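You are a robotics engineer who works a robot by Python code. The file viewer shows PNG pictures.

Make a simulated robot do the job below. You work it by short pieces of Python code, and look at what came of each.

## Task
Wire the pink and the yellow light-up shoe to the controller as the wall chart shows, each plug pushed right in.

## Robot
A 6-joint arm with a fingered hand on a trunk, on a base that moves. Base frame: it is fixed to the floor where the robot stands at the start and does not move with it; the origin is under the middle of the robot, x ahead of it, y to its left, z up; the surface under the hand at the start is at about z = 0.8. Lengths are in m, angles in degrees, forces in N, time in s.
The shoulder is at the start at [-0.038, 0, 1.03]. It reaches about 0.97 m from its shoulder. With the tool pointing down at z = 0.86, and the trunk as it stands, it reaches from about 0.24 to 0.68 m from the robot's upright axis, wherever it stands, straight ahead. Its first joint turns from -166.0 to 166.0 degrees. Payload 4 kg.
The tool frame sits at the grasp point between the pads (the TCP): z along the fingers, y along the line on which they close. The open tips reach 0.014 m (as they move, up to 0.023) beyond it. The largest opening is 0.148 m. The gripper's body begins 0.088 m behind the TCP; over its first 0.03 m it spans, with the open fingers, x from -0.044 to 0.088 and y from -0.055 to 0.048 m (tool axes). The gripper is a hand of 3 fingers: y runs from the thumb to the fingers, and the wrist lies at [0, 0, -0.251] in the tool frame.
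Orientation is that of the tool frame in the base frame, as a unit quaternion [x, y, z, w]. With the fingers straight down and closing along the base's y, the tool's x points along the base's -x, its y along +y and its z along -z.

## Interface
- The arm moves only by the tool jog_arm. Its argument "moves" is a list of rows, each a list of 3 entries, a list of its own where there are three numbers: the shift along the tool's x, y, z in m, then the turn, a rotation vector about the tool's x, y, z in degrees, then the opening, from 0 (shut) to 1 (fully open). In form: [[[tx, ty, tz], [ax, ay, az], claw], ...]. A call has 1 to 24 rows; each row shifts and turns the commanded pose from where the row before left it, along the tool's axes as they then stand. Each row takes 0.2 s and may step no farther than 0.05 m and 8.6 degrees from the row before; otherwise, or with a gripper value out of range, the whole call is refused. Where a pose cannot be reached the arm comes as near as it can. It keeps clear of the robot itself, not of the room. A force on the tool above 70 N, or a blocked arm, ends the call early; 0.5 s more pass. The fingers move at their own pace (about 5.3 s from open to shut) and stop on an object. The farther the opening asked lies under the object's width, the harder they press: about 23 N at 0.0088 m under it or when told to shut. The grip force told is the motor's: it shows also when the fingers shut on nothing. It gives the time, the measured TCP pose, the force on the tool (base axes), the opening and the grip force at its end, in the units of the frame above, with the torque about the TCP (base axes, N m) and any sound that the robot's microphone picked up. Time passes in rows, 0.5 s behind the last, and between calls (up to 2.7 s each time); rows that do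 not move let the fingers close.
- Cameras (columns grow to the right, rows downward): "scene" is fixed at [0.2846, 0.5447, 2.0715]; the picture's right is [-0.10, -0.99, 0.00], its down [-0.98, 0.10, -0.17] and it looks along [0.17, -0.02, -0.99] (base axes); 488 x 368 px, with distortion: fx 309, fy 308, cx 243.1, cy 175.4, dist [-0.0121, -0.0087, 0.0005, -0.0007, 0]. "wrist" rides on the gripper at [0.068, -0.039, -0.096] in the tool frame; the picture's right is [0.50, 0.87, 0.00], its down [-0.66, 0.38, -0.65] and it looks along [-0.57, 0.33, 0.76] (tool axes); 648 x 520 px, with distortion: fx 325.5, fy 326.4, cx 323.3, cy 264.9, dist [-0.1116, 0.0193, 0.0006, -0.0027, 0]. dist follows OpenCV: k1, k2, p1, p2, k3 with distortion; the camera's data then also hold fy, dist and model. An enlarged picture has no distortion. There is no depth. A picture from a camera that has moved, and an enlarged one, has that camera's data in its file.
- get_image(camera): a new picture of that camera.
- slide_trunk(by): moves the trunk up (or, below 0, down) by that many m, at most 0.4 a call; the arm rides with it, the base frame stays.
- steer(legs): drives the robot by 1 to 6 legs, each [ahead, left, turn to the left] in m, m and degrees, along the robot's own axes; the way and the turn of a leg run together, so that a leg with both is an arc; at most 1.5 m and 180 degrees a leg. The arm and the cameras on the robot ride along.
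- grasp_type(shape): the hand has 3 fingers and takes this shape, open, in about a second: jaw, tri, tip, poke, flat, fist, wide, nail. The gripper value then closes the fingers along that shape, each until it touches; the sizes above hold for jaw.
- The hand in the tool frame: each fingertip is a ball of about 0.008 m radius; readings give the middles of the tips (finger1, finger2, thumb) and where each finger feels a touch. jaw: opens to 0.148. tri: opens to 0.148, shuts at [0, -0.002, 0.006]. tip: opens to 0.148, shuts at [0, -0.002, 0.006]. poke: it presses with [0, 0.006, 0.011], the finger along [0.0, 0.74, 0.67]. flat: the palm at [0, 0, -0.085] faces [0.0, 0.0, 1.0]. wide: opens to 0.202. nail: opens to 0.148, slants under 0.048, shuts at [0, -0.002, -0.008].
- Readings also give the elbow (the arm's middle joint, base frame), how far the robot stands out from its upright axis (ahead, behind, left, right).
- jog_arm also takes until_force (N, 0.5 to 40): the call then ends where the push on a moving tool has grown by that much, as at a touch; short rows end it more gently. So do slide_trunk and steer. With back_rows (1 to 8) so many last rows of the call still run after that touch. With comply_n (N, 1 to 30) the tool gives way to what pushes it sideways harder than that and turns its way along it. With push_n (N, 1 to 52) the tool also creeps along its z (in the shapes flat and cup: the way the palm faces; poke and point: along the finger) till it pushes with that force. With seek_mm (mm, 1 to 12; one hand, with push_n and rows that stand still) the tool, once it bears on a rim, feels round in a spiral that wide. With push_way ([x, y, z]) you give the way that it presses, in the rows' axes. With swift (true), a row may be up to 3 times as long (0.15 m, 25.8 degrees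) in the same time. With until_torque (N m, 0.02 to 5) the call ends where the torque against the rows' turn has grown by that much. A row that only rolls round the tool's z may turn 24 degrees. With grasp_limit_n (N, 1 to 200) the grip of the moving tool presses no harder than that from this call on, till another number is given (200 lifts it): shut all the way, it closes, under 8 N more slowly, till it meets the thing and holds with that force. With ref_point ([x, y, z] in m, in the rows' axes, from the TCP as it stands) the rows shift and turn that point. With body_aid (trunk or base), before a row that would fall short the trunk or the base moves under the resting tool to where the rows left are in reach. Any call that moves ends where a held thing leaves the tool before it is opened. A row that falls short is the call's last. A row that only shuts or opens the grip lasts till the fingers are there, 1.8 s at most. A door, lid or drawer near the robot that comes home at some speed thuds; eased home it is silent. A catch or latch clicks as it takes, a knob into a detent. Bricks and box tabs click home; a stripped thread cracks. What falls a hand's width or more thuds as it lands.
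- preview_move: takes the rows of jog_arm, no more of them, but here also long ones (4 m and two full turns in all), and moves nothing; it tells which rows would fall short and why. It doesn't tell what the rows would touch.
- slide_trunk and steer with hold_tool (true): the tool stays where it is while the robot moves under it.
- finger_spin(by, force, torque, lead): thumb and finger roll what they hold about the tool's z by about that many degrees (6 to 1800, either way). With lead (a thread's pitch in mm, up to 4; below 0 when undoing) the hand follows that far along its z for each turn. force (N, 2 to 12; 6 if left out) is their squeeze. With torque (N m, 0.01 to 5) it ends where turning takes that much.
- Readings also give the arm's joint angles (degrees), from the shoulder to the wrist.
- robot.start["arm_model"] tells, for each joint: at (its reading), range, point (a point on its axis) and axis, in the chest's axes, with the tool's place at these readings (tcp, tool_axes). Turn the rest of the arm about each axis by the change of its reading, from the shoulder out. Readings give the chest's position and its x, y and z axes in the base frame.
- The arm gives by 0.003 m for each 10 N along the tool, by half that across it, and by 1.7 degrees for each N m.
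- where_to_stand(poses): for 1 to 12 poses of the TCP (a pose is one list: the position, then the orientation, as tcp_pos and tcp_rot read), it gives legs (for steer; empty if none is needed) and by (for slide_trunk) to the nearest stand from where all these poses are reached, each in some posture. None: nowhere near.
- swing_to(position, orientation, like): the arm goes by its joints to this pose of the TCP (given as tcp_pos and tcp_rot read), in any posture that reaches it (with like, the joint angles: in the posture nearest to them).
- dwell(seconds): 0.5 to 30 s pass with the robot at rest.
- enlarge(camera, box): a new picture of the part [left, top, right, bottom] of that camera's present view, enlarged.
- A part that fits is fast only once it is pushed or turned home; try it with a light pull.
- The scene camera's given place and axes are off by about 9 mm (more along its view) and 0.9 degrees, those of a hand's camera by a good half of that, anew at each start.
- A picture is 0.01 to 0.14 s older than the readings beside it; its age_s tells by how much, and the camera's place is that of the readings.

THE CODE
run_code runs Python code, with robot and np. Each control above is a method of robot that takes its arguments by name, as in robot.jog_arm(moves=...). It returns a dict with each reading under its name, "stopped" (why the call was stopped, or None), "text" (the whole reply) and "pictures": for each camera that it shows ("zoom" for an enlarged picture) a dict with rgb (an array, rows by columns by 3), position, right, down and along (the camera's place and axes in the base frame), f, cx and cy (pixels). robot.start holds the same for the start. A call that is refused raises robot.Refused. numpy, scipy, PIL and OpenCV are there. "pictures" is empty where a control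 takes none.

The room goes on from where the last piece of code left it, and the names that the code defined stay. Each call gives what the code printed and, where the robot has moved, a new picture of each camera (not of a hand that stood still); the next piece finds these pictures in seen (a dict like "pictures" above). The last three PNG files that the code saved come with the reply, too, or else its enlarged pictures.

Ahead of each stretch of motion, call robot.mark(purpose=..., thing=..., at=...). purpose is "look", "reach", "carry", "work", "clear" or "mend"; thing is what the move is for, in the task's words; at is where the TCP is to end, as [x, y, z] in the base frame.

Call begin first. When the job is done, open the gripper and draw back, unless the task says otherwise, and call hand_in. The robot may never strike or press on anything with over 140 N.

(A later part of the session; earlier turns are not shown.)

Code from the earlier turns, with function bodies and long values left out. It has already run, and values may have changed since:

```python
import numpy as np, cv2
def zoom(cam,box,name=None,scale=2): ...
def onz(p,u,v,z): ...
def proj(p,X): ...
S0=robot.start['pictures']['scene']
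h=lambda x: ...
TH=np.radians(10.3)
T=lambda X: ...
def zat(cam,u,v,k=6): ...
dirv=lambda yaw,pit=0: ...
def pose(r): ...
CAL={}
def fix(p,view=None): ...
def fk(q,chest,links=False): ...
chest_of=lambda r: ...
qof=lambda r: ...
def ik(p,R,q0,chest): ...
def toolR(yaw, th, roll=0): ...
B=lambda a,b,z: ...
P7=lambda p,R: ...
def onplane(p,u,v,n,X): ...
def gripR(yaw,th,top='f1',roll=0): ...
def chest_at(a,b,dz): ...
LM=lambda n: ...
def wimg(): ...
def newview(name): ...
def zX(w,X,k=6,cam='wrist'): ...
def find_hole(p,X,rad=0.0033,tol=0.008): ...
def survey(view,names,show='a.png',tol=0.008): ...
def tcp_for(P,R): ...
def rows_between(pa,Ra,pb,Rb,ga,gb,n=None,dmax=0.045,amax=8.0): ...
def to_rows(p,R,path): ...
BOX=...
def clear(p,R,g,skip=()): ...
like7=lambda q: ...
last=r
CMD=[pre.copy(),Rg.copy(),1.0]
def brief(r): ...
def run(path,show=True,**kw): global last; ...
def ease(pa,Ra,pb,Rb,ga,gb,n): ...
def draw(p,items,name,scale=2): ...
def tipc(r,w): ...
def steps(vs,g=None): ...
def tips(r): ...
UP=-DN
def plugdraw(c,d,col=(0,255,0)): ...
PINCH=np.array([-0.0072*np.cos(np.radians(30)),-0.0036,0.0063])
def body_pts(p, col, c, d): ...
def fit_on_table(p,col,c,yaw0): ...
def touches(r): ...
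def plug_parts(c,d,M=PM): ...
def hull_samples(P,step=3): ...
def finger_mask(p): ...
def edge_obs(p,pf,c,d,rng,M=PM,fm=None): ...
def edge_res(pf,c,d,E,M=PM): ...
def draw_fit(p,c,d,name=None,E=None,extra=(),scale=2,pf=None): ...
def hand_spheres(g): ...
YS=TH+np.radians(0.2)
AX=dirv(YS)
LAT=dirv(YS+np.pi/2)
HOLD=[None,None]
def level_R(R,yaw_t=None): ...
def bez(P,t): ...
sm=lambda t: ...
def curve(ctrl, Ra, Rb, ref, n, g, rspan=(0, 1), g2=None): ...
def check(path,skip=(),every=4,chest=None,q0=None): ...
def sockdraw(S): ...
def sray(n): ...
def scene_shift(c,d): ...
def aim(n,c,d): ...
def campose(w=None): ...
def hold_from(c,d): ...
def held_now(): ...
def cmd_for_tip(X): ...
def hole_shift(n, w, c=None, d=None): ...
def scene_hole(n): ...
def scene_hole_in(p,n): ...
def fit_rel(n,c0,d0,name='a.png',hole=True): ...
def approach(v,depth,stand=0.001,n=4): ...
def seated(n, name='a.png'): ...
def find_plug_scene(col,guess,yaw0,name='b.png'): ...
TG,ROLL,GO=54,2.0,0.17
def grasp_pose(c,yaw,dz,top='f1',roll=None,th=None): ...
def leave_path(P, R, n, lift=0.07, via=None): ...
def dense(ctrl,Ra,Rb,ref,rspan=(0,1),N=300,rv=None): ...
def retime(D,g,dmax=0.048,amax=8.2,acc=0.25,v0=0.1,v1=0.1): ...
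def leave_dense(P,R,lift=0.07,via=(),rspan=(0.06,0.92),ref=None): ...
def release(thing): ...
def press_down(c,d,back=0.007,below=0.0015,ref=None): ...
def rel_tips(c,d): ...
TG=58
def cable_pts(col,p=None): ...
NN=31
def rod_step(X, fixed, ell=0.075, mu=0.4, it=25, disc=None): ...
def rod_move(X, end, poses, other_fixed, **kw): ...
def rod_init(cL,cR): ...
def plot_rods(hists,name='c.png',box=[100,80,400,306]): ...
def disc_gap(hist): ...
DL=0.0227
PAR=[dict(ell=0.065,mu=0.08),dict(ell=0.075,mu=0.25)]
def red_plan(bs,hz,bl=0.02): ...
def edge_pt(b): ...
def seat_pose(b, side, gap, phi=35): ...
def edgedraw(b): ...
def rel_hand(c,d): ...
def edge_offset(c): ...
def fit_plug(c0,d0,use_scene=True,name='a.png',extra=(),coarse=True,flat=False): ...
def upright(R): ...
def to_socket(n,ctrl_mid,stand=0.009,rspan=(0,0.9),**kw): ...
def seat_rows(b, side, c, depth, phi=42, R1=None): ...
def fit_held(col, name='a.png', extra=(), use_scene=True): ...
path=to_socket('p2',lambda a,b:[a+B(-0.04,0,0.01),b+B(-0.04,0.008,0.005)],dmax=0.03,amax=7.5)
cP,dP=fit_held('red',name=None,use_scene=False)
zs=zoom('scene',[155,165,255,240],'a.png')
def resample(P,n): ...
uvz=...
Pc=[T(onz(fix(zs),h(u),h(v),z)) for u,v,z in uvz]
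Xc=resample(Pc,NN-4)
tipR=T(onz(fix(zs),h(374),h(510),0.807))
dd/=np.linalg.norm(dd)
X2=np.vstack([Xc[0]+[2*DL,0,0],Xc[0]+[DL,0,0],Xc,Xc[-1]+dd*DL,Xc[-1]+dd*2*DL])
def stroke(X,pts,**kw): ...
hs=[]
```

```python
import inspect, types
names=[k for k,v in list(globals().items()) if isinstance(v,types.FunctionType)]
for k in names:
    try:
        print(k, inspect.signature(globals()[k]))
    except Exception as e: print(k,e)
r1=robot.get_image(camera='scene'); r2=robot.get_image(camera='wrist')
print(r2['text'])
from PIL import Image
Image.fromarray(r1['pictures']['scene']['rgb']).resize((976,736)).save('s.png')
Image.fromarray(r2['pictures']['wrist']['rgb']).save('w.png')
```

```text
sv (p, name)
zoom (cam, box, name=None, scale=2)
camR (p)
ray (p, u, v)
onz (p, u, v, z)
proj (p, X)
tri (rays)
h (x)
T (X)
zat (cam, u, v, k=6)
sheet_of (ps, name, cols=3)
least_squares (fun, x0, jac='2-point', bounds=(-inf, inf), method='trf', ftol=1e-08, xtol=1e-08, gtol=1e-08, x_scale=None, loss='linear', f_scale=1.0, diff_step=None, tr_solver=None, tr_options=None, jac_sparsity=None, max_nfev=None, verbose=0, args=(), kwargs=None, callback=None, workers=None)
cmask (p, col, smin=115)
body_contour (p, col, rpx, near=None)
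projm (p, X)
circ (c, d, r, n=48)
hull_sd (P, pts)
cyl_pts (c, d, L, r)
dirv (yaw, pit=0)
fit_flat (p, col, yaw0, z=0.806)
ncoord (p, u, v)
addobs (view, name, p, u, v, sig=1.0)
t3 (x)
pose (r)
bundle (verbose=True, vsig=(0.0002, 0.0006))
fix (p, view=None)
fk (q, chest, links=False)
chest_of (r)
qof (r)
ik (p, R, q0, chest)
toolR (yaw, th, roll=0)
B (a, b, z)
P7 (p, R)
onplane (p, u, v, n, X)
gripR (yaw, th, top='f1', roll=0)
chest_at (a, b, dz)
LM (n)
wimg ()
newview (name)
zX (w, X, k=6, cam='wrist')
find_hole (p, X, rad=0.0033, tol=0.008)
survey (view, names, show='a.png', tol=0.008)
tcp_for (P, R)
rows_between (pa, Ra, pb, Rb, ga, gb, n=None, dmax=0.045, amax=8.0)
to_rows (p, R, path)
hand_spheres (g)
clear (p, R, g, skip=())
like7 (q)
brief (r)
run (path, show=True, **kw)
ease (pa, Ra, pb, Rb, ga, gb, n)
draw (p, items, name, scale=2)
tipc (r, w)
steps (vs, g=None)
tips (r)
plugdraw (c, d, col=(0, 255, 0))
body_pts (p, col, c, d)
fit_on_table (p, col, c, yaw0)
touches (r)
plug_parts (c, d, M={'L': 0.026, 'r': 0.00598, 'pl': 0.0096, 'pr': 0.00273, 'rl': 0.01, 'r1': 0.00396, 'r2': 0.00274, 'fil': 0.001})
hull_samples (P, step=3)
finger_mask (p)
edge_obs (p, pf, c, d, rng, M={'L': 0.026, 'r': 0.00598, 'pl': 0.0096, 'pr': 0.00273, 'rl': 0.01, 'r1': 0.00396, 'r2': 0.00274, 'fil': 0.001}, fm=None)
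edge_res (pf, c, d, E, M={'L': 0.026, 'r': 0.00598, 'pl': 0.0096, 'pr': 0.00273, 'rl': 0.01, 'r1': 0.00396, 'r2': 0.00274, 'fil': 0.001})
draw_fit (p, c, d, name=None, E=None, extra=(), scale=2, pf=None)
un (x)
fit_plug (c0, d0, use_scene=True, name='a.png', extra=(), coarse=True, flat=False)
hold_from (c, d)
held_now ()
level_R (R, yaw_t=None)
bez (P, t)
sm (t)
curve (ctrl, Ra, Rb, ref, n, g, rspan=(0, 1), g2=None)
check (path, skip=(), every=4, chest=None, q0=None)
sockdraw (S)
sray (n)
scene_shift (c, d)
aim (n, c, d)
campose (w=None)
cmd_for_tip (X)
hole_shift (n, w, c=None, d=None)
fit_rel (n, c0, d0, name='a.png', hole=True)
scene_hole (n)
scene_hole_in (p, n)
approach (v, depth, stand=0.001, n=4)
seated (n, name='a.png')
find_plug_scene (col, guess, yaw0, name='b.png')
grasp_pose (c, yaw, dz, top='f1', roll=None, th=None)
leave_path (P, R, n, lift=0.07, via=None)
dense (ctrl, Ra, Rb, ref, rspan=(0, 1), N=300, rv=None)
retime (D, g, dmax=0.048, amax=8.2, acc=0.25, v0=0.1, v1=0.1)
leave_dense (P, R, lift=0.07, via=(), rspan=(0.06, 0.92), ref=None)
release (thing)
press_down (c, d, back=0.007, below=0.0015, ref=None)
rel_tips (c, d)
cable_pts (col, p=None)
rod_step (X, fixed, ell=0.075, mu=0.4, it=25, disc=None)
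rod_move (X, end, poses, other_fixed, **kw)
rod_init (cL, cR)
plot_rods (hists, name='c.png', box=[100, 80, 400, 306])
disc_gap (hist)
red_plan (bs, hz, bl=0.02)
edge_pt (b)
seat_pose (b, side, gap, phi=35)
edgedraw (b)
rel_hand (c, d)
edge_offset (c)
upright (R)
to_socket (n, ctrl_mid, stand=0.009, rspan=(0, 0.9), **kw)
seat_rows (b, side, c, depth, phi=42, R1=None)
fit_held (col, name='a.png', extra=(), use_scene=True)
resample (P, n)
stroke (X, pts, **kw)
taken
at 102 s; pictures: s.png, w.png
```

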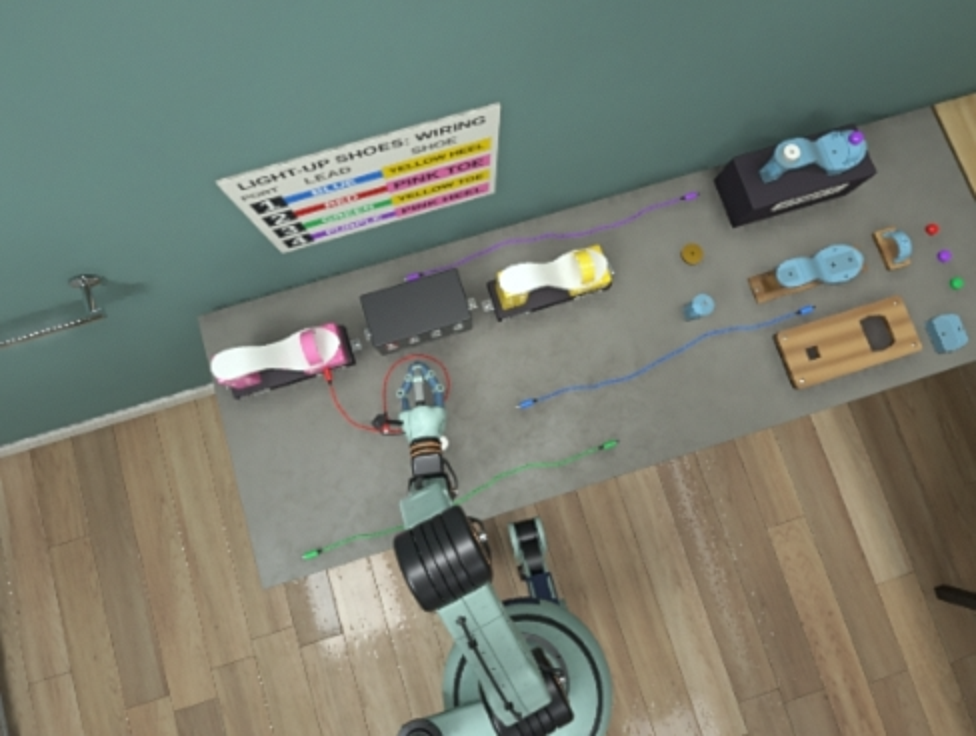

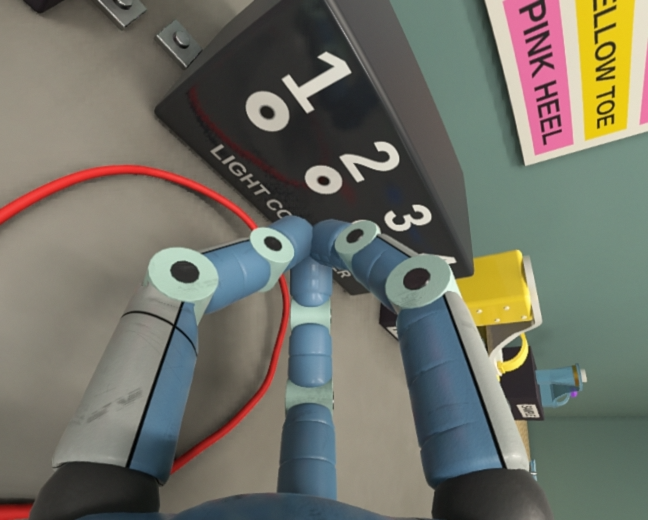

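```python
print(PINCH, HOLD, BOX)
zoom('scene',[150,160,250,235],'a.png')
```

```text
[-0.0062 -0.0036  0.0063] [array([ 0.0029, -0.0117, -0.0016]), array([-0.1219, -0.1615,  0.9793])] {'table': ([0.257, -0.8, 0.7], [0.84, 0.965, 0.799]), 'wall': ([0.836, -2, 0], [1, 2, 3]), 'chart': ([0.828, 0.28, 0.95], [1, 0.85, 1.3]), 'ctrl': ([0.6355, 0.415, 0.8], [0.745, 0.615, 0.904]), 'Pplinth': ([0.628, 0.667, 0.8], [0.72, 0.92, 0.835]), 'Pheel': ([0.645, 0.85, 0.8], [0.705, 0.91, 0.94]), 'Parch': ([0.645, 0.79, 0.8], [0.705, 0.85, 0.935]), 'Ptoe': ([0.634, 0.675, 0.8], [0.715, 0.79, 0.885]), 'Pstrap': ([0.642, 0.71, 0.8], [0.71, 0.745, 0.925]), 'Yplinth': ([0.632, 0.108, 0.8], [0.724, 0.36, 0.835]), 'Yheel': ([0.648, 0.29, 0.8], [0.708, 0.35, 0.94]), 'Yarch': ([0.65, 0.23, 0.8], [0.708, 0.29, 0.935]), 'Ytoe': ([0.637, 0.115, 0.8], [0.718, 0.23, 0.885]), 'Ystrap': ([0.643, 0.15, 0.8], [0.712, 0.185, 0.925]), 'looseheel': ([0.515, -0.063, 0.8], [0.558, -0.02, 0.9]), 'sample': ([0.69, -0.45, 0.8], [0.81, -0.195, 0.93]), 'jig': ([0.3, -0.46, 0.8], [0.44, -0.19, 0.825]), 'last': ([0.51, -0.45, 0.8], [0.575, -0.18, 0.9])}
at 102 s; pictures: a.png
```

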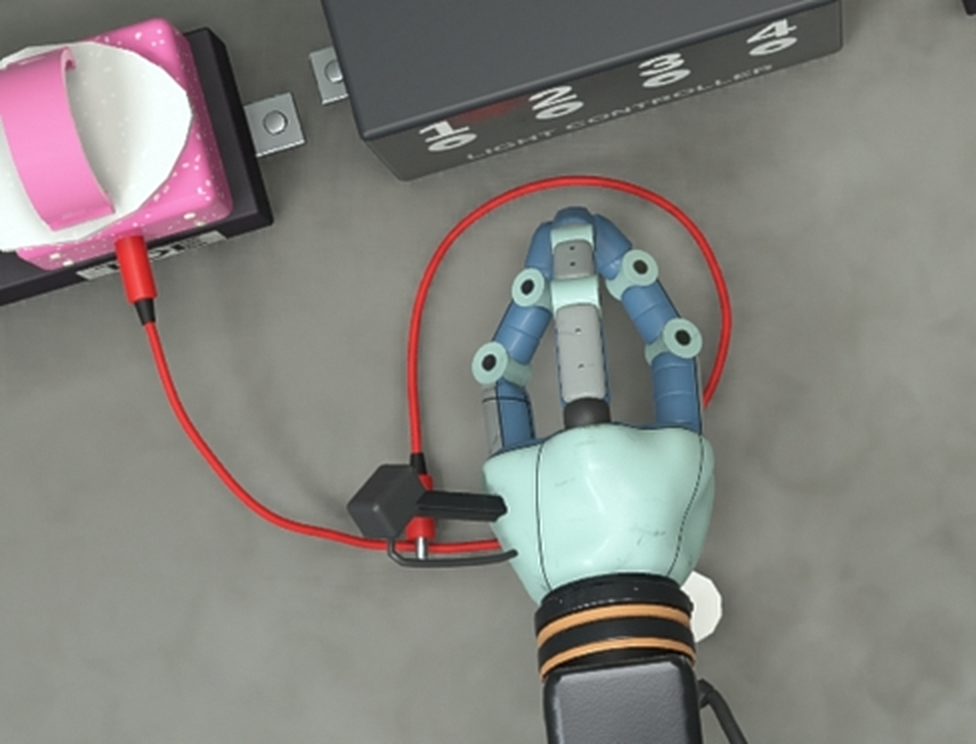

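```python
src=inspect.getsource(rod_step).replace("def rod_step(","def rod_step2(").replace("        dx=np.zeros(3*NN)","""        if disc is not None:
            fc,fr=disc;A_=X[:-1,:2];E_=e[:,:2];s_=np.clip(((fc-A_)*E_).sum(1)/(E_*E_).sum(1),0,1);V_=A_+E_*s_[:,None]-fc;dn=np.linalg.norm(V_,axis=1)
            for i in np.nonzero(dn<fr+1e-5)[0]:
                n=np.r_[V_[i]/dn[i],0];J=np.r_[n*(1-s_[i]),n*s_[i]];a=slice(3*i,3*i+6)
                g[i:i+2]+=(kc*(dn[i]-fr)*J).reshape(2,3);H[a,a]+=kc*np.outer(J,J)
        dx=np.zeros(3*NN)""")
exec(src)
def stroke2(X,pts,**kw):
    hist=[X];fs=[pts[0]]
    for a,b in zip(pts,pts[1:]):
        n=int(np.linalg.norm(np.subtract(b,a))/0.002)
        for k in range(1,n+1):
            f=np.add(a,np.subtract(b,a)*k/n)
            X=rod_step2(X,{i:X[i].copy() for i in range(3)},disc=(f,0.013),**kw)
            if k%10==0 or k==n:hist.append(X);fs.append(f)
    return hist,fs
def relax(X,**kw):
    for _ in range(30):X=rod_step2(X,{i:X[i].copy() for i in range(3)},**kw)
    return X
def endinfo(X): 
    d=X[-1]-X[-3];return X[-2,:2].round(3),round(np.degrees(np.arctan2(d[1],d[0])))
import time
print(NN,DL,endinfo(X2))
HS=[]
for par in PAR:
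    t0=time.time();print(par,'rest',endinfo(relax(X2,**par)))
    hist,fs=stroke2(X2,[(0.545,0.54),(0.505,0.42),(0.505,0.30)],**par);HS.append(hist)
    for X,f in zip(hist,fs): print(np.round(f,3),endinfo(X),'->',endinfo(relax(X,**par)))
    print(time.time()-t0)
plot_rods([(HS[0][::2],(255,255,0)),(HS[1][::2],(0,255,255))],box=[140,140,320,276])
```

```text
31 0.0227 (array([0.499, 0.642]), 167)
{'ell': 0.065, 'mu': 0.08} rest (array([0.503, 0.649]), 161)
[0.545 0.54 ] (array([0.499, 0.642]), 167) -> (array([0.503, 0.649]), 161)
[0.539 0.521] (array([0.501, 0.647]), 163) -> (array([0.503, 0.65 ]), 160)
[0.532 0.502] (array([0.504, 0.651]), 156) -> (array([0.506, 0.653]), 153)
[0.526 0.483] (array([0.51 , 0.656]), 138) -> (array([0.513, 0.657]), 137)
[0.52  0.464] (array([0.538, 0.648]), 119) -> (array([0.541, 0.648]), 122)
[0.513 0.445] (array([0.583, 0.613]), 98) -> (array([0.586, 0.612]), 100)
[0.507 0.426] (array([0.621, 0.557]), 77) -> (array([0.623, 0.557]), 80)
[0.505 0.42 ] (array([0.621, 0.545]), 76) -> (array([0.622, 0.545]), 79)
[0.505 0.4  ] (array([0.619, 0.502]), 70) -> (array([0.619, 0.502]), 71)
[0.505 0.38 ] (array([0.616, 0.458]), 62) -> (array([0.616, 0.458]), 61)
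[0.505 0.36 ] (array([0.612, 0.411]), 50) -> (array([0.611, 0.41 ]), 46)
[0.505 0.34 ] (array([0.613, 0.357]), 31) -> (array([0.617, 0.36 ]), 22)
[0.505 0.32 ] (array([0.593, 0.284]), -8) -> (array([0.592, 0.278]), -21)
[0.505 0.3  ] (array([0.57 , 0.249]), -24) -> (array([0.568, 0.245]), -36)
4.0768749713897705
{'ell': 0.075, 'mu': 0.25} rest (array([0.5  , 0.644]), 166)
[0.545 0.54 ] (array([0.499, 0.642]), 167) -> (array([0.5  , 0.644]), 166)
[0.539 0.521] (array([0.499, 0.643]), 167) -> (array([0.5  , 0.644]), 165)
[0.532 0.502] (array([0.5  , 0.644]), 163) -> (array([0.501, 0.646]), 160)
[0.526 0.483] (array([0.503, 0.649]), 149) -> (array([0.504, 0.65 ]), 146)
[0.52  0.464] (array([0.508, 0.652]), 129) -> (array([0.509, 0.651]), 130)
[0.513 0.445] (array([0.519, 0.64 ]), 115) -> (array([0.52 , 0.639]), 122)
[0.507 0.426] (array([0.539, 0.606]), 106) -> (array([0.541, 0.605]), 112)
[0.505 0.42 ] (array([0.545, 0.594]), 104) -> (array([0.547, 0.593]), 111)
[0.505 0.4  ] (array([0.564, 0.551]), 96) -> (array([0.565, 0.551]), 102)
[0.505 0.38 ] (array([0.58 , 0.506]), 87) -> (array([0.582, 0.506]), 90)
[0.505 0.36 ] (array([0.593, 0.458]), 74) -> (array([0.595, 0.458]), 74)
[0.505 0.34 ] (array([0.602, 0.408]), 58) -> (array([0.604, 0.406]), 54)
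[0.505 0.32 ] (array([0.604, 0.352]), 40) -> (array([0.605, 0.351]), 35)
[0.505 0.3  ] (array([0.596, 0.298]), 19) -> (array([0.598, 0.292]), 2)
3.717578887939453
at 102 s; pictures: c.png
```

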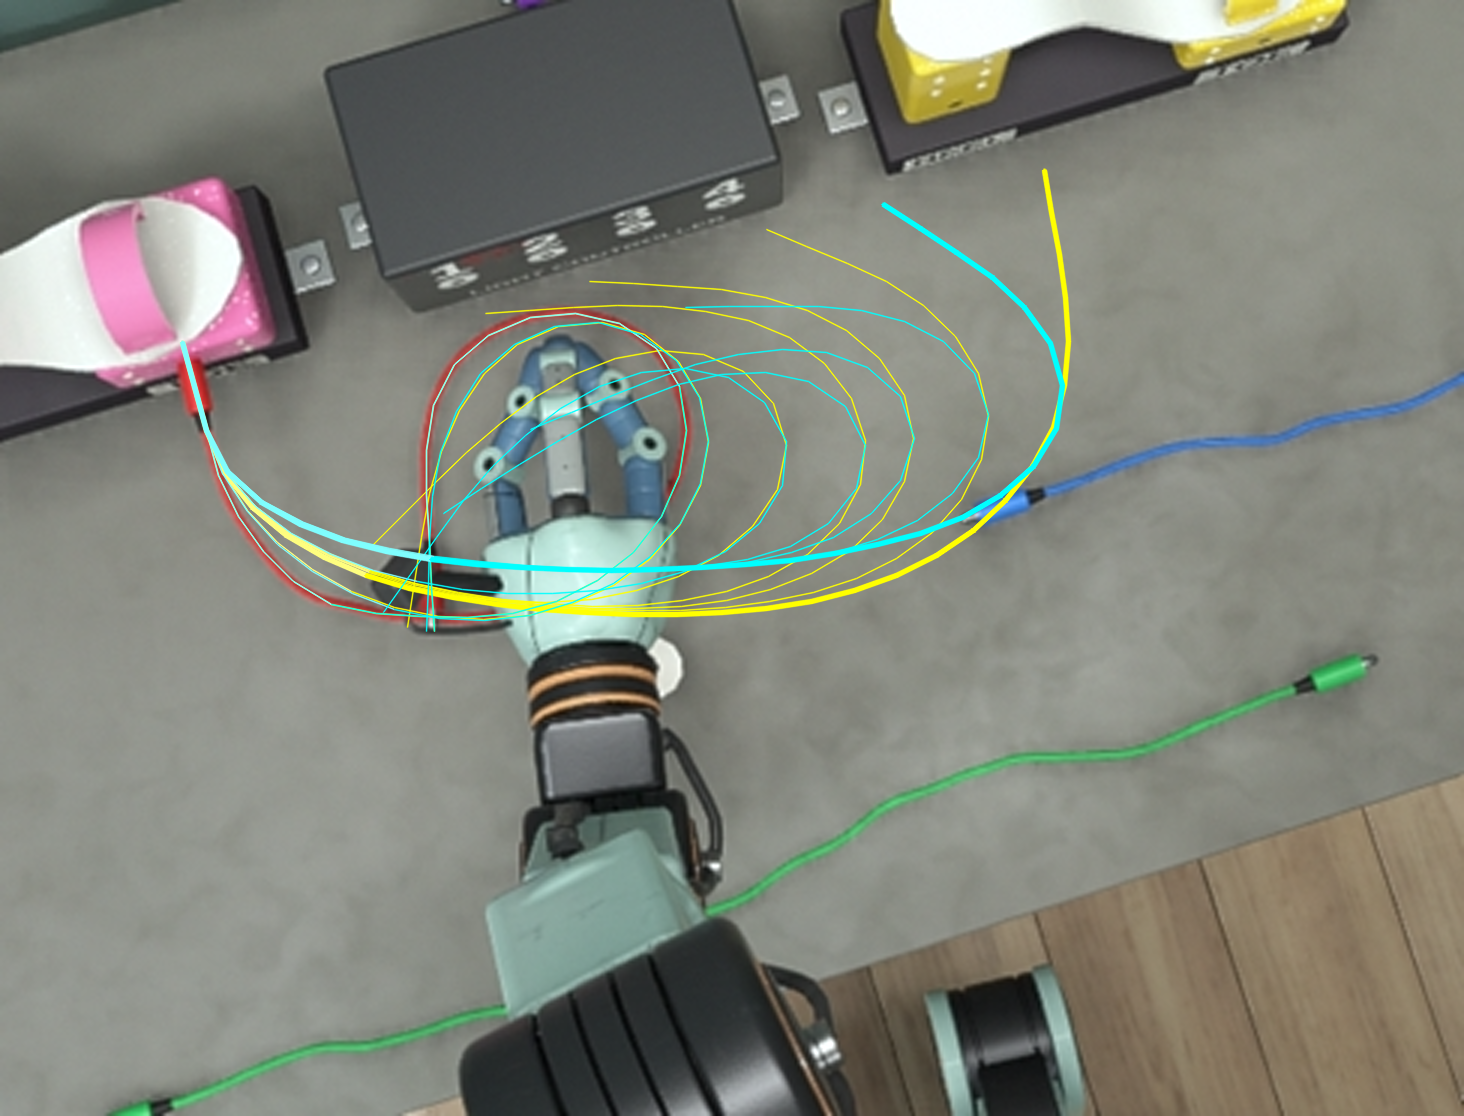

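```python
print(CAL, TH, YS)
SH=np.array([-0.0038,-0.002,0.0068])
zt=CAL['zt']+0.0086
Rs=gripR(TH+np.radians(-8),52,roll=2);Rs2=gripR(TH+np.radians(-12),52,roll=2)
P0=CMD[0]+CMD[1]@SH
D=dense([P0,B(0.55,0.565,0.85),B(0.545,0.565,zt),B(0.542,0.535,zt)],CMD[1],Rs,SH,rspan=(0,0.65))
D+=dense([B(0.542,0.535,zt),B(0.53,0.47,zt),B(0.50,0.44,zt),B(0.50,0.375,zt)],Rs,Rs2,SH)[1:]
path=retime(D,0.0,dmax=0.02,amax=5)
Q=check(path,skip=(('table','tip'),));print(Q[::3].round(0))
```

```text
{'S': array([-0.0017, -0.0013, -0.0088,  0.005 ,  0.018 ,  0.0088]), 'W': array([ 0.0046, -0.0021, -0.004 , -0.0051, -0.0007, -0.0088]), 'zt': np.float64(0.8003238894423899), 'L': {'Pheel': array([0.4796, 0.9834, 0.8542]), 'Ptoe': array([0.4952, 0.8233, 0.8546]), 'Yheel': array([0.583 , 0.4325, 0.8547]), 'Ytoe': array([0.5986, 0.2723, 0.855 ]), 'blueL': array([0.3829, 0.4304, 0.8064]), 'blueR': array([ 0.5146, -0.1914,  0.8064]), 'brown': array([0.666 , 0.0314, 0.808 ]), 'greenL': array([0.1349, 0.8907, 0.8063]), 'greenR': array([0.2802, 0.2726, 0.8063]), 'heelpin': array([0.5357, 0.057 , 0.9006]), 'p1': array([0.5205, 0.6886, 0.8547]), 'p2': array([0.529 , 0.6434, 0.8549]), 'p3': array([0.5377, 0.5981, 0.8545]), 'p4': array([0.546 , 0.5529, 0.8548]), 'purpL': array([0.6797, 0.6372, 0.8063]), 'purpR': array([0.7973, 0.0133, 0.8063]), 'redL': array([0.3687, 0.9434, 0.8063]), 'redR': array([0.5133, 0.3251, 0.8063]), 'scrC2': array([0.6083, 0.5205, 0.8055]), 'scrJ': array([ 0.458 , -0.1267,  0.8222]), 'scrY2': array([0.6508, 0.2172, 0.8063]), 'tipf1': array([0.2639, 0.1265, 1.0953]), 'tipf2': array([0.4062, 0.1271, 1.0951]), 'white': array([0.3228, 0.6151, 0.8071])}, 'SD': {'Pheel': array([0.0006, 0.0006, 0.0007]), 'Ptoe': array([0.0005, 0.0004, 0.0007]), 'Yheel': array([0.0006, 0.0005, 0.0006]), 'Ytoe':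 array([0.0007, 0.0006, 0.0008]), 'blueL': array([0.0005, 0.0005, 0.0003]), 'blueR': array([0.0011, 0.001 , 0.0004]), 'brown': array([0.0013, 0.0007, 0.0011]), 'greenL': array([0.0006, 0.0008, 0.0004]), 'greenR': array([0.0006, 0.0006, 0.0004]), 'heelpin': array([0.0011, 0.0007, 0.001 ]), 'p1': array([0.0006, 0.0005, 0.0008]), 'p2': array([0.0006, 0.0005, 0.0008]), 'p3': array([0.0006, 0.0005, 0.0008]), 'p4': array([0.0006, 0.0005, 0.0008]), 'purpL': array([0.0007, 0.0006, 0.0004]), 'purpR': array([0.0012, 0.0008, 0.0004]), 'redL': array([0.0005, 0.0007, 0.0004]), 'redR': array([0.0006, 0.0006, 0.0003]), 'scrC2': array([0.0008, 0.0008, 0.001 ]), 'scrJ': array([0.0014, 0.0013, 0.0021]), 'scrY2': array([0.0011, 0.0007, 0.0011]), 'tipf1': array([0.0005, 0.0005, 0.0005]), 'tipf2': array([0.0005, 0.0005, 0.0005]), 'white': array([0.0006, 0.0005, 0.0017])}, 'dv': {'w0': array([-0.0001, -0.0003,  0.0002,  0.0002, -0.0006, -0.0002]), 'w1': array([ 0.0002,  0.    , -0.0002, -0.    ,  0.0007, -0.0001]), 'w2': array([-0.0003,  0.0001,  0.0001, -0.0001, -0.0004,  0.0002]), 'w3': array([ 0.0004,  0.0002, -0.0002, -0.0002,  0.0004, -0.    ]), 'w4': array([-0.0001, -0.0003, -0.0001,  0.0002, -0.0001, -0.    ]), 'w6': array([-0.0001,  0.0003,  0.0001, -0.0002, -0.    ,  0.    ])}} 0.17976891295541594 0.1832595714594046
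rows 19 step 0.019 4.8 ikerr 0.0 margin [146.  86.   8. 142.  46. 104.] min|J5| 42 max dq 7 end [ 18.  26. 138. -12. -47.  68.] clear (0.0035, 'dip1', 'table') at row 8
[[-11.  32. 132.  20. -69.  58.]
 [-12.  30. 134.  21. -63.  57.]
 [-11.  25. 133.  22. -44.  55.]
 [ -5.  26. 134.  13. -44.  59.]
 [  4.  26. 137.   4. -46.  63.]
 [ 12.  26. 139.  -5. -47.  66.]
 [ 18.  26. 138. -11. -47.  68.]]
at 102 s; pictures: none, as the robot has not moved
```

```python
robot.mark(purpose='mend',thing='red lead: open its loop so the dropped plug turns forward',at=[float(x) for x in path[-1][0]])
r=run(path,show=False);print(tips(r),touches(r))
_=zoom('scene',[150,150,290,255],'a.png')
```

```text
stopped: None | T [0.4978 0.3737 0.8166] err mm [ 0.5 -1.8  0.1] deg [ 0.35 -0.07  0.02] F [0.9 1.8 1.7]
[[0.5053 0.371  0.8165]
 [0.4984 0.3687 0.8081]
 [0.5019 0.3793 0.81  ]] [None, array([0.4542, 0.3521, 0.8114]), None]
at 107 s; pictures: scene, wrist, a.png
```

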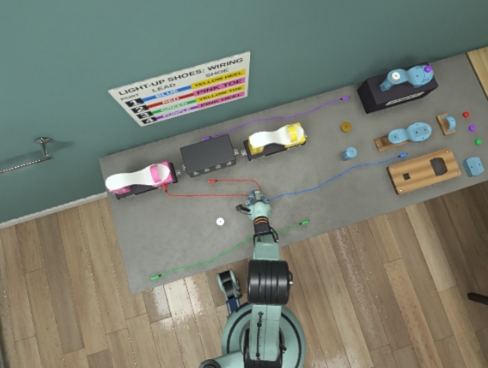

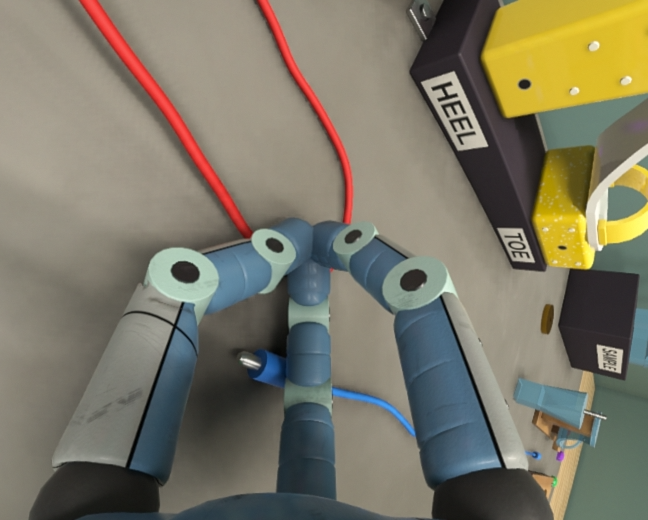

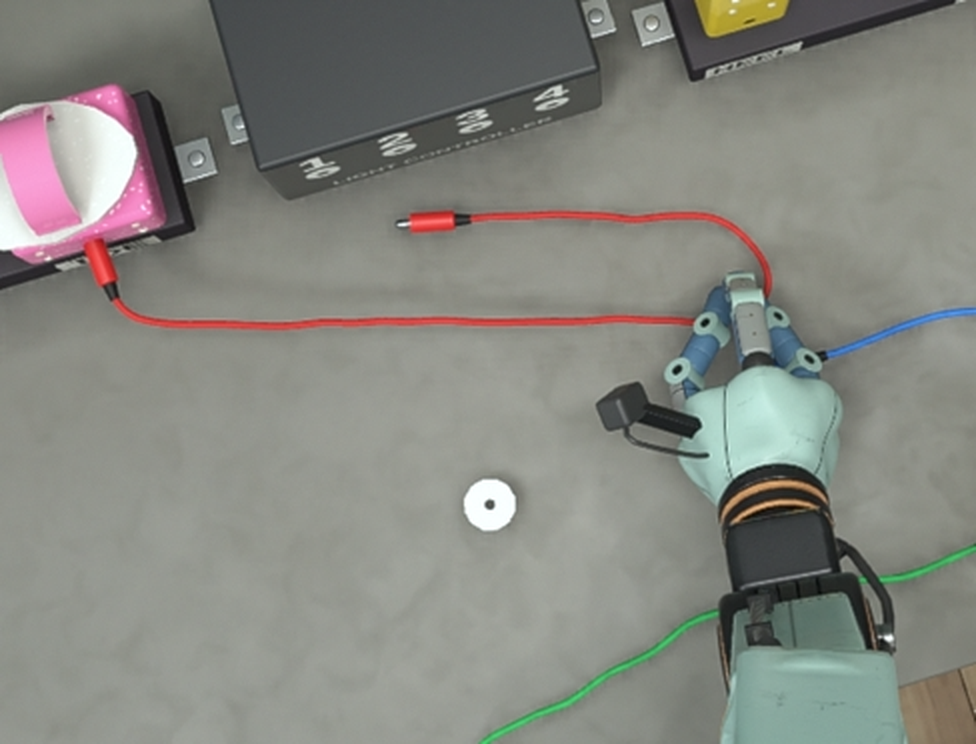

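```python
print(last['text'])
a=zoom('wrist',[200,170,420,420]);b=zat('scene',*proj(fix(S0),LM('Ptoe')-AX*0.02),k=12)
Image.fromarray(np.hstack([cv2.resize(a['rgb'],(700,780)),cv2.resize(b['rgb'],(1030,780))])).save('a.png')
seated('Ptoe',None)
c_,y_=find_plug_scene('red',B(0.595,0.535,0.806),TH+np.radians(80),None)
```

```text
clock: 106.4
tcp_pos: [0.423, 0.4567, 0.8166]
tcp_rot: [0.873, 0.211, 0.427, 0.102]
force: [0.6, 1.9, 1.7]
wrist_torque: [-0.01, 0.03, -0.01]
grip_width: 0.0
finger_force: 15.4
shape: jaw
fingertips: [[0.0036, 0.0034, 0.0062], [-0.0074, 0.0017, 0.0063], [-0.0002, -0.0071, 0.0064]]
touch: [-, [-0.0382, 0.013, -0.0277], -]
joint angles: [18.5, 26.1, 0.0, 137.4, -12.3, -46.4, 68.7]
elbow: [0.1539, 0.4894, 1.309]
joints allow a turn about the tool's z of: [100.0, -240.0]
trunk travel left (down, up): [-0.181, 0.136]
robot x, y, heading: [-0.0621, 0.5148, 9.8]
stands out: [0.487, 0.312, 0.339, 0.26]
chest position: [-0.1278, 0.5047, 1.0365]
chest axes: [[0.9689, 0.1639, -0.1854], [-0.1668, 0.986, -0.0002], [0.1828, 0.0311, 0.9827]]
Ptoe gap mm 0.2 yaw 5.0 lat -0.8 inl 79
red [0.5983 0.5334 0.8063] 77.4 0.0263 0.0059 0.36
at 107 s; pictures: a.png
```

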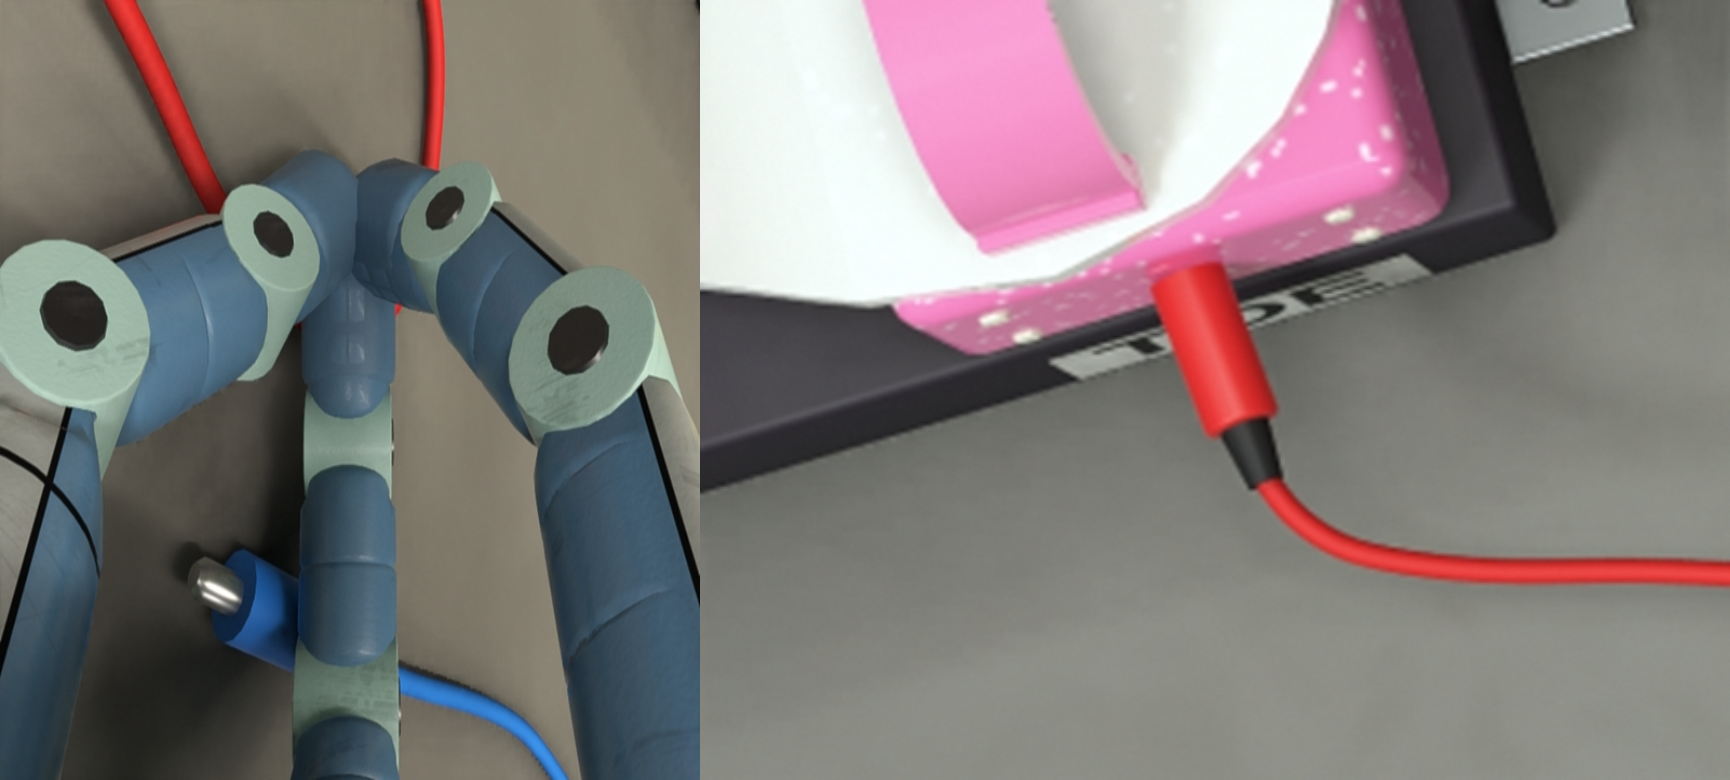

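```python
P0=CMD[0]+CMD[1]@SH
Rn=gripR(TH+np.radians(12),58,roll=2)
D=dense([P0,P0+LAT*0.025+AX*0.003+UP*0.004,P0+LAT*0.03+UP*0.03,P0+LAT*0.06+AX*0.025+UP*0.06],CMD[1],Rn,SH,rspan=(0.35,1))
path=retime(D,0.0,dmax=0.022,amax=7)
path=[(p,R,GO if i>=len(path)-3 else 0.0) for i,(p,R,g) in enumerate(path)]
check(path,skip=(('table','tip'),))
robot.mark(purpose='reach',thing='red lead, free plug',at=[float(x) for x in B(0.595,0.53,0.815)])
r=run(path,show=False)
_=zoom('scene',[150,150,290,255],'a.png')
```

```text
rows 10 step 0.016 6.1 ikerr 0.0 margin [142.  92.   8. 120.  66.  94.] min|J5| 44 max dq 10 end [ 22.  21. 135. -44. -49.  78.] clear (0.0039, 'dip1', 'table') at row 0
stopped: None | T [0.5207 0.4337 0.8772] err mm [-0.7 -0.6  1. ] deg [-0.09 -0.09 -0.18] F [-0.7  0.3  0.9]
at 109 s; pictures: scene, wrist, a.png
```

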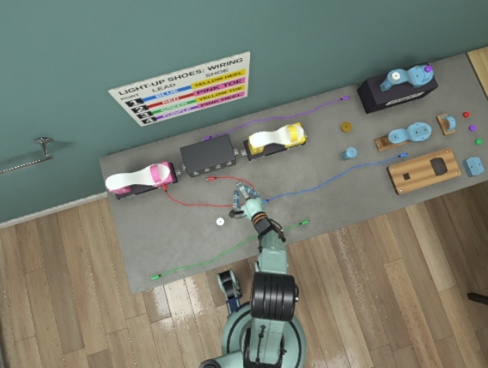

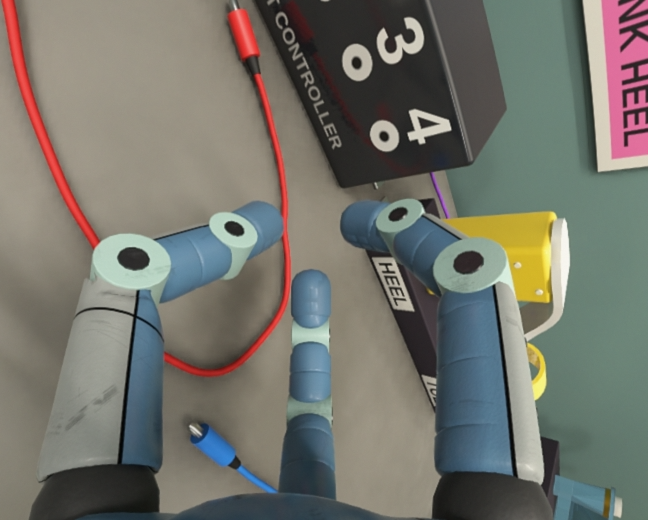

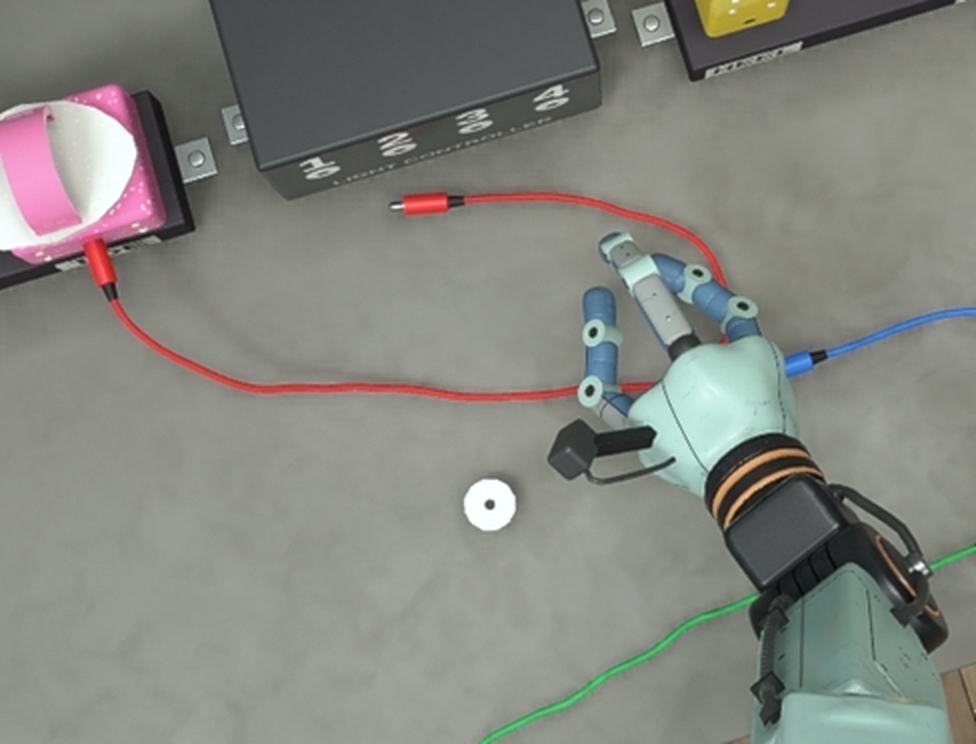

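```python
c_,y_=find_plug_scene('red',B(0.611,0.535,0.806),TH+np.radians(80),None)
cb,yb=find_plug_scene('blue',B(0.453,0.35,0.806),TH+np.radians(90),None)
pz=fix(zoom('scene',[150,150,290,255]));w=fix(wimg())
S=T(LM('Ptoe'));d_=T(dirv(y_));ct=T(c_)
pts=[S+[0.0097,0,0],S-[0.0357,0,0]]+[T(onz(pz,u,v,z)) for u,v,z in [(130,328,.85),(170,357,.838),(215,377,.822),(265,388,.81),(350,387,.803),(420,391,.802),(490,397,.802),(570,391,.802),(650,384,.802)]]+[T(onz(w,u,v,.802)) for u,v in [(205,373),(245,360),(278,320)]]+[T(onz(pz,u,v,.802)) for u,v in [(722,280),(700,240),(650,217),(590,201),(520,196)]]+[ct-d_*0.0227,ct+d_*0.0227]
pts=np.array(pts);print(pts.round(3),np.linalg.norm(np.diff(pts,axis=0),axis=1).sum(),DL*(NN-1))
X3=resample(pts,NN)
PAR=[{'ell':0.065,'mu':0.2},{'ell':0.075,'mu':0.4}]
HS=[]
for par in PAR:
    Xr=relax(X3,**par);print(par,endinfo(X3),endinfo(Xr))
    for b0 in (0.515,0.495,0.475):
        hist,fs=stroke2(Xr,[(0.625,b0),(0.565,b0)],**par)
        print(b0,[(np.round(f,3),endinfo(X)) for X,f in zip(hist[1:],fs[1:])],'->',endinfo(relax(hist[-1],**par)),disc_gap(hist))
```

```text
red [0.61   0.5341 0.8063] 78.1 0.0262 0.006 0.36
blue [0.4536 0.3682 0.8063] 91.4 0.0539 0.0057 3.75
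[[0.644 0.721 0.855]
 [0.599 0.721 0.855]
 [0.382 0.691 0.85 ]
 [0.339 0.658 0.838]
 [0.302 0.618 0.822]
 [0.273 0.568 0.81 ]
 [0.245 0.474 0.803]
 [0.217 0.399 0.802]
 [0.187 0.323 0.802]
 [0.166 0.233 0.802]
 [0.147 0.141 0.802]
 [0.477 0.389 0.802]
 [0.498 0.376 0.802]
 [0.531 0.378 0.802]
 [0.234 0.019 0.802]
 [0.285 0.028 0.802]
 [0.328 0.076 0.802]
 [0.366 0.138 0.802]
 [0.396 0.216 0.802]
 [0.605 0.512 0.806]
 [0.615 0.556 0.806]] 2.4994838437559825 0.681
length 2.61
{'ell': 0.065, 'mu': 0.2} (array([0.589, 0.474]), 64) (array([0.554, 0.424]), 68)
0.515 [(array([0.605, 0.515]), (array([0.555, 0.423]), 68)), (array([0.585, 0.515]), (array([0.556, 0.423]), 67)), (array([0.565, 0.515]), (array([0.556, 0.423]), 67))] -> (array([0.558, 0.423]), 65) [16 17 18 19]
0.495 [(array([0.605, 0.495]), (array([0.555, 0.423]), 68)), (array([0.585, 0.495]), (array([0.556, 0.423]), 67)), (array([0.565, 0.495]), (array([0.556, 0.423]), 67))] -> (array([0.558, 0.423]), 65) [16 17 18 19]
0.475 [(array([0.605, 0.475]), (array([0.555, 0.423]), 68)), (array([0.585, 0.475]), (array([0.556, 0.423]), 67)), (array([0.565, 0.475]), (array([0.556, 0.423]), 67))] -> (array([0.558, 0.423]), 65) [16 17 18 19]
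{'ell': 0.075, 'mu': 0.4} (array([0.589, 0.474]), 64) (array([0.551, 0.422]), 71)
0.515 [(array([0.605, 0.515]), (array([0.551, 0.422]), 71)), (array([0.585, 0.515]), (array([0.552, 0.422]), 71)), (array([0.565, 0.515]), (array([0.552, 0.422]), 70))] -> (array([0.554, 0.422]), 69) [3 4 5 6]
0.495 [(array([0.605, 0.495]), (array([0.551, 0.422]), 71)), (array([0.585, 0.495]), (array([0.552, 0.422]), 71)), (array([0.565, 0.495]), (array([0.552, 0.422]), 70))] -> (array([0.554, 0.422]), 69) [3 4 5 6]
0.475 [(array([0.605, 0.475]), (array([0.551, 0.422]), 71)), (array([0.585, 0.475]), (array([0.552, 0.422]), 71)), (array([0.565, 0.475]), (array([0.552, 0.422]), 70))] -> (array([0.554, 0.422]), 69) [3 4 5 6]
at 109 s; pictures: 432_zoom.png, 433_zoom.png, 434_zoom.png
```

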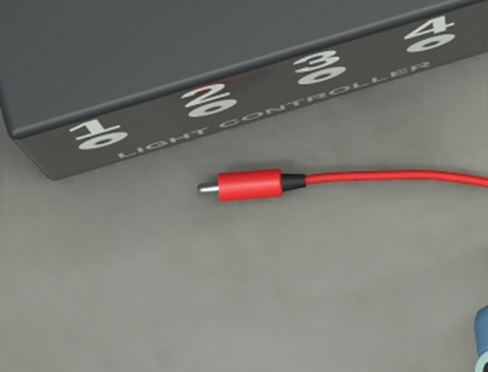

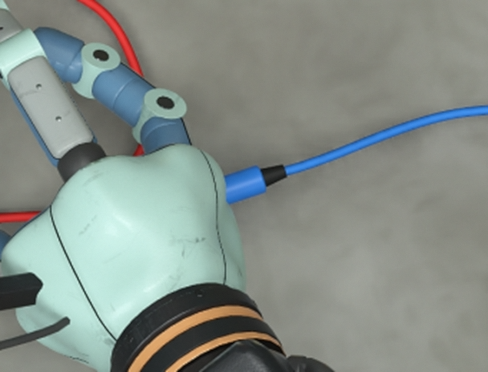

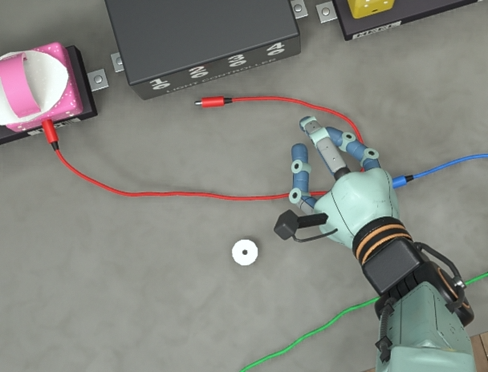

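```python
pts=[S+[0.0097,0,0],S-[0.0357,0,0]]+[T(onz(pz,u/2,v/2,z)) for u,v,z in [(130,328,.85),(170,357,.838),(215,377,.822),(265,388,.81),(350,387,.803),(420,391,.802),(490,397,.802),(570,391,.802),(650,384,.802)]]+[T(onz(w,u,v,.802)) for u,v in [(205,373),(245,360),(278,320)]]+[T(onz(pz,u/2,v/2,.802)) for u,v in [(700,240),(650,217),(590,201),(520,196)]]+[ct-d_*0.0227,ct+d_*0.0227]
pts=np.array(pts);print(np.linalg.norm(np.diff(pts,axis=0),axis=1).sum(),DL*(NN-1))
X3=resample(pts,NN)
for par in PAR:
    Xr=relax(X3,**par);print(par,endinfo(X3),endinfo(Xr))
    for b0 in (0.515,0.495,0.475):
        hist,fs=stroke2(Xr,[(0.625,b0),(0.565,b0)],**par)
        print(b0,[(np.round(f,3),endinfo(X)) for X,f in zip(hist[1:],fs[1:])],'->',endinfo(relax(hist[-1],**par)),disc_gap(hist))
Image.fromarray(np.zeros((8,8,3),np.uint8)).save('z.png')
```

```text
0.6923883494239931 0.681
length 0.697
{'ell': 0.065, 'mu': 0.2} (array([0.609, 0.534]), 78) (array([0.61 , 0.533]), 82)
0.515 [(array([0.605, 0.515]), (array([0.593, 0.537]), 87)), (array([0.585, 0.515]), (array([0.57 , 0.538]), 95)), (array([0.565, 0.515]), (array([0.546, 0.535]), 105))] -> (array([0.548, 0.535]), 112) [28 27 26 25]
0.495 [(array([0.605, 0.495]), (array([0.606, 0.535]), 69)), (array([0.585, 0.495]), (array([0.599, 0.541]), 56)), (array([0.565, 0.495]), (array([0.594, 0.545]), 43))] -> (array([0.595, 0.544]), 67) [28 27 22 -1]
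0.475 [(array([0.605, 0.475]), (array([0.61 , 0.533]), 72)), (array([0.585, 0.475]), (array([0.608, 0.535]), 56)), (array([0.565, 0.475]), (array([0.607, 0.537]), 44))] -> (array([0.607, 0.536]), 60) [28 27 19 -5]
{'ell': 0.075, 'mu': 0.4} (array([0.609, 0.534]), 78) (array([0.61 , 0.533]), 82)
0.515 [(array([0.605, 0.515]), (array([0.594, 0.536]), 86)), (array([0.585, 0.515]), (array([0.57 , 0.538]), 94)), (array([0.565, 0.515]), (array([0.546, 0.535]), 105))] -> (array([0.547, 0.535]), 114) [34 33 32 31]
0.495 [(array([0.605, 0.495]), (array([0.606, 0.535]), 69)), (array([0.585, 0.495]), (array([0.6 , 0.54]), 54)), (array([0.565, 0.495]), (array([0.595, 0.544]), 41))] -> (array([0.595, 0.543]), 74) [34 33 32 23]
0.475 [(array([0.605, 0.475]), (array([0.61 , 0.533]), 72)), (array([0.585, 0.475]), (array([0.608, 0.535]), 55)), (array([0.565, 0.475]), (array([0.607, 0.536]), 42))] -> (array([0.607, 0.536]), 64) [34 33 31 16]
at 109 s; pictures: z.png
```

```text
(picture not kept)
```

```python
def gpose(c,yaw,dz,back=0.001,d=None,top='f1',th=None):
    R=gripR(yaw,th or TG,top=top,roll=ROLL)
    return np.r_[c[:2],CAL['zt']+0.008+dz]-(dirv(yaw) if d is None else d)*back,R
for yw in (52,55,58,61):
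    P,R=gpose(c_,TH+np.radians(yw),0.003,d=dirv(y_));print(yw,clear(tcp_for(P,R),R,GO,skip=('table',)))
P,R=gpose(c_-AX*0.002,TH+np.radians(58),0.016,d=dirv(y_))
P0=CMD[0]+CMD[1]@PINCH
path=retime(dense([P0,P0*0.5+P*0.5+UP*0.025-AX*0.015,P+UP*0.03-AX*0.005,P],CMD[1],R,PINCH,rspan=(0,0.85)),GO,dmax=0.03)
Q=check(path)
def sim_carry(X,end,legs,other_fixed=True,par=None):
    # legs: list of (ctrl points in table axes without the start, end yaw deg, rspan)
    i=1 if end==0 else -2;c=X[i].copy();d=X[0]-X[2] if end==0 else X[-1]-X[-3];y=np.degrees(np.arctan2(d[1],d[0]));poses=[]
    for ctrl,y1,rs in legs:
        ctrl=[c]+[np.array(x,float) for x in ctrl];Ps=np.array([bez(ctrl,t) for t in np.linspace(0,1,200)]);s=np.r_[0,np.cumsum(np.linalg.norm(np.diff(Ps,axis=0),axis=1))];s/=s[-1]
        for t in np.linspace(0,1,13)[1:]:
            u=np.clip((t-rs[0])/(rs[1]-rs[0]),0,1);u=0.5*u+0.5*sm(u);poses.append((Ps[min(np.searchsorted(s,t),199)],dirv(np.radians(y+(y1-y)*u))))
        c=ctrl[-1];y=y1
    return rod_move(X,end,poses,other_fixed,**par)
EL=np.array([0.652,0.619,0.91]);ER=np.array([0.652,0.411,0.91]);s2=T(LM('p2'))-[0.013,0,0]
HS={}
for nm,legs in {
 'L low':[([(0.58,0.53,0.9),(0.62,0.63,0.97),EL],0,(0.1,0.9)),([(0.62,0.64,0.94),(0.55,0.54,0.86),s2],0,(0,1))],
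 'L high':[([(0.58,0.5,1.1),(0.64,0.63,1.15),EL],0,(0.3,0.8)),([(0.62,0.64,0.94),(0.55,0.54,0.86),s2],0,(0,1))],
 'R low':[([(0.58,0.5,0.9),(0.62,0.39,0.97),ER],0,(0.1,0.9)),([(0.62,0.39,0.94),(0.55,0.53,0.86),s2],0,(0,1))],
 'R high':[([(0.58,0.5,0.9),(0.62,0.39,0.97),ER],0,(0.1,0.9)),([(0.65,0.40,1.1),(0.58,0.54,1.1),(0.57,0.54,0.86),s2],0,(0,1))]}.items():
    for k,par in enumerate(PAR):
        H_=sim_carry(relax(X3,**par),1,legs,par=par);HS[nm,k]=H_;print(nm,k,np.minimum(disc_gap(H_),99))
plot_rods([(HS['L low',0][::3],(255,255,0)),(HS['L high',0][::3],(0,255,255))],box=[140,140,320,276])
```

```text
52 (0.0049, 'tip1', 'ctrl')
55 (0.003, 'dip1', 'ctrl')
58 (0.0011, 'dip1', 'ctrl')
61 (-0.0007, 'dip1', 'ctrl')
rows 11 step 0.020 7.8 ikerr 0.0 margin [142.  77.  12.  66.  55.  71.] min|J5| 49 max dq 10 end [ 18.  41.  97. -97. -60. 101.] clear (0.0031, 'dip1', 'ctrl') at row 10
L low 0 [ 28  27  26  26  22  13   1 -10 -13  -7  -8 -11 -12 -12 -12  -7  -1   8  16  24  29  32  33  33  33]
L low 1 [ 34  33  33  32  31  28  20  13   4  -5 -10 -11 -11 -11 -12 -12 -13 -15 -12  -6  -2   1   2   2   4]
L high 0 [ 28  26  23  16  11  11  15  22  26  26  26  22  11  10  10   8   0 -11 -10   0   9  15  17  18  21]
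L high 1 [34 32 31 25 20 18 20 25 27 28 27 27 26 26 26 26 26 26 26 26 26 26 26 26 26]
R low 0 [ 28  27  26  25  24  22  20  19  18  15  10   8   7   6   3  -5 -13 -12  -5   0   3   7  14  22  25]
R low 1 [ 34  33  32  32  31  31  30  30  30  29  28  28  27  26  25  25  25  24  14   0  -4 -11 -14  -4   3]
R high 0 [ 28  27  26  25  24  22  20  19  18  15  10   8   7   4   8  15  18  19  19  18 -12   0  12  16  18]
R high 1 [ 34  33  32  32  31  31  30  30  30  29  28  28  27  22  17  18  20  21  21  21  21  21  -3 -10 -12]
at 109 s; pictures: c.png
```

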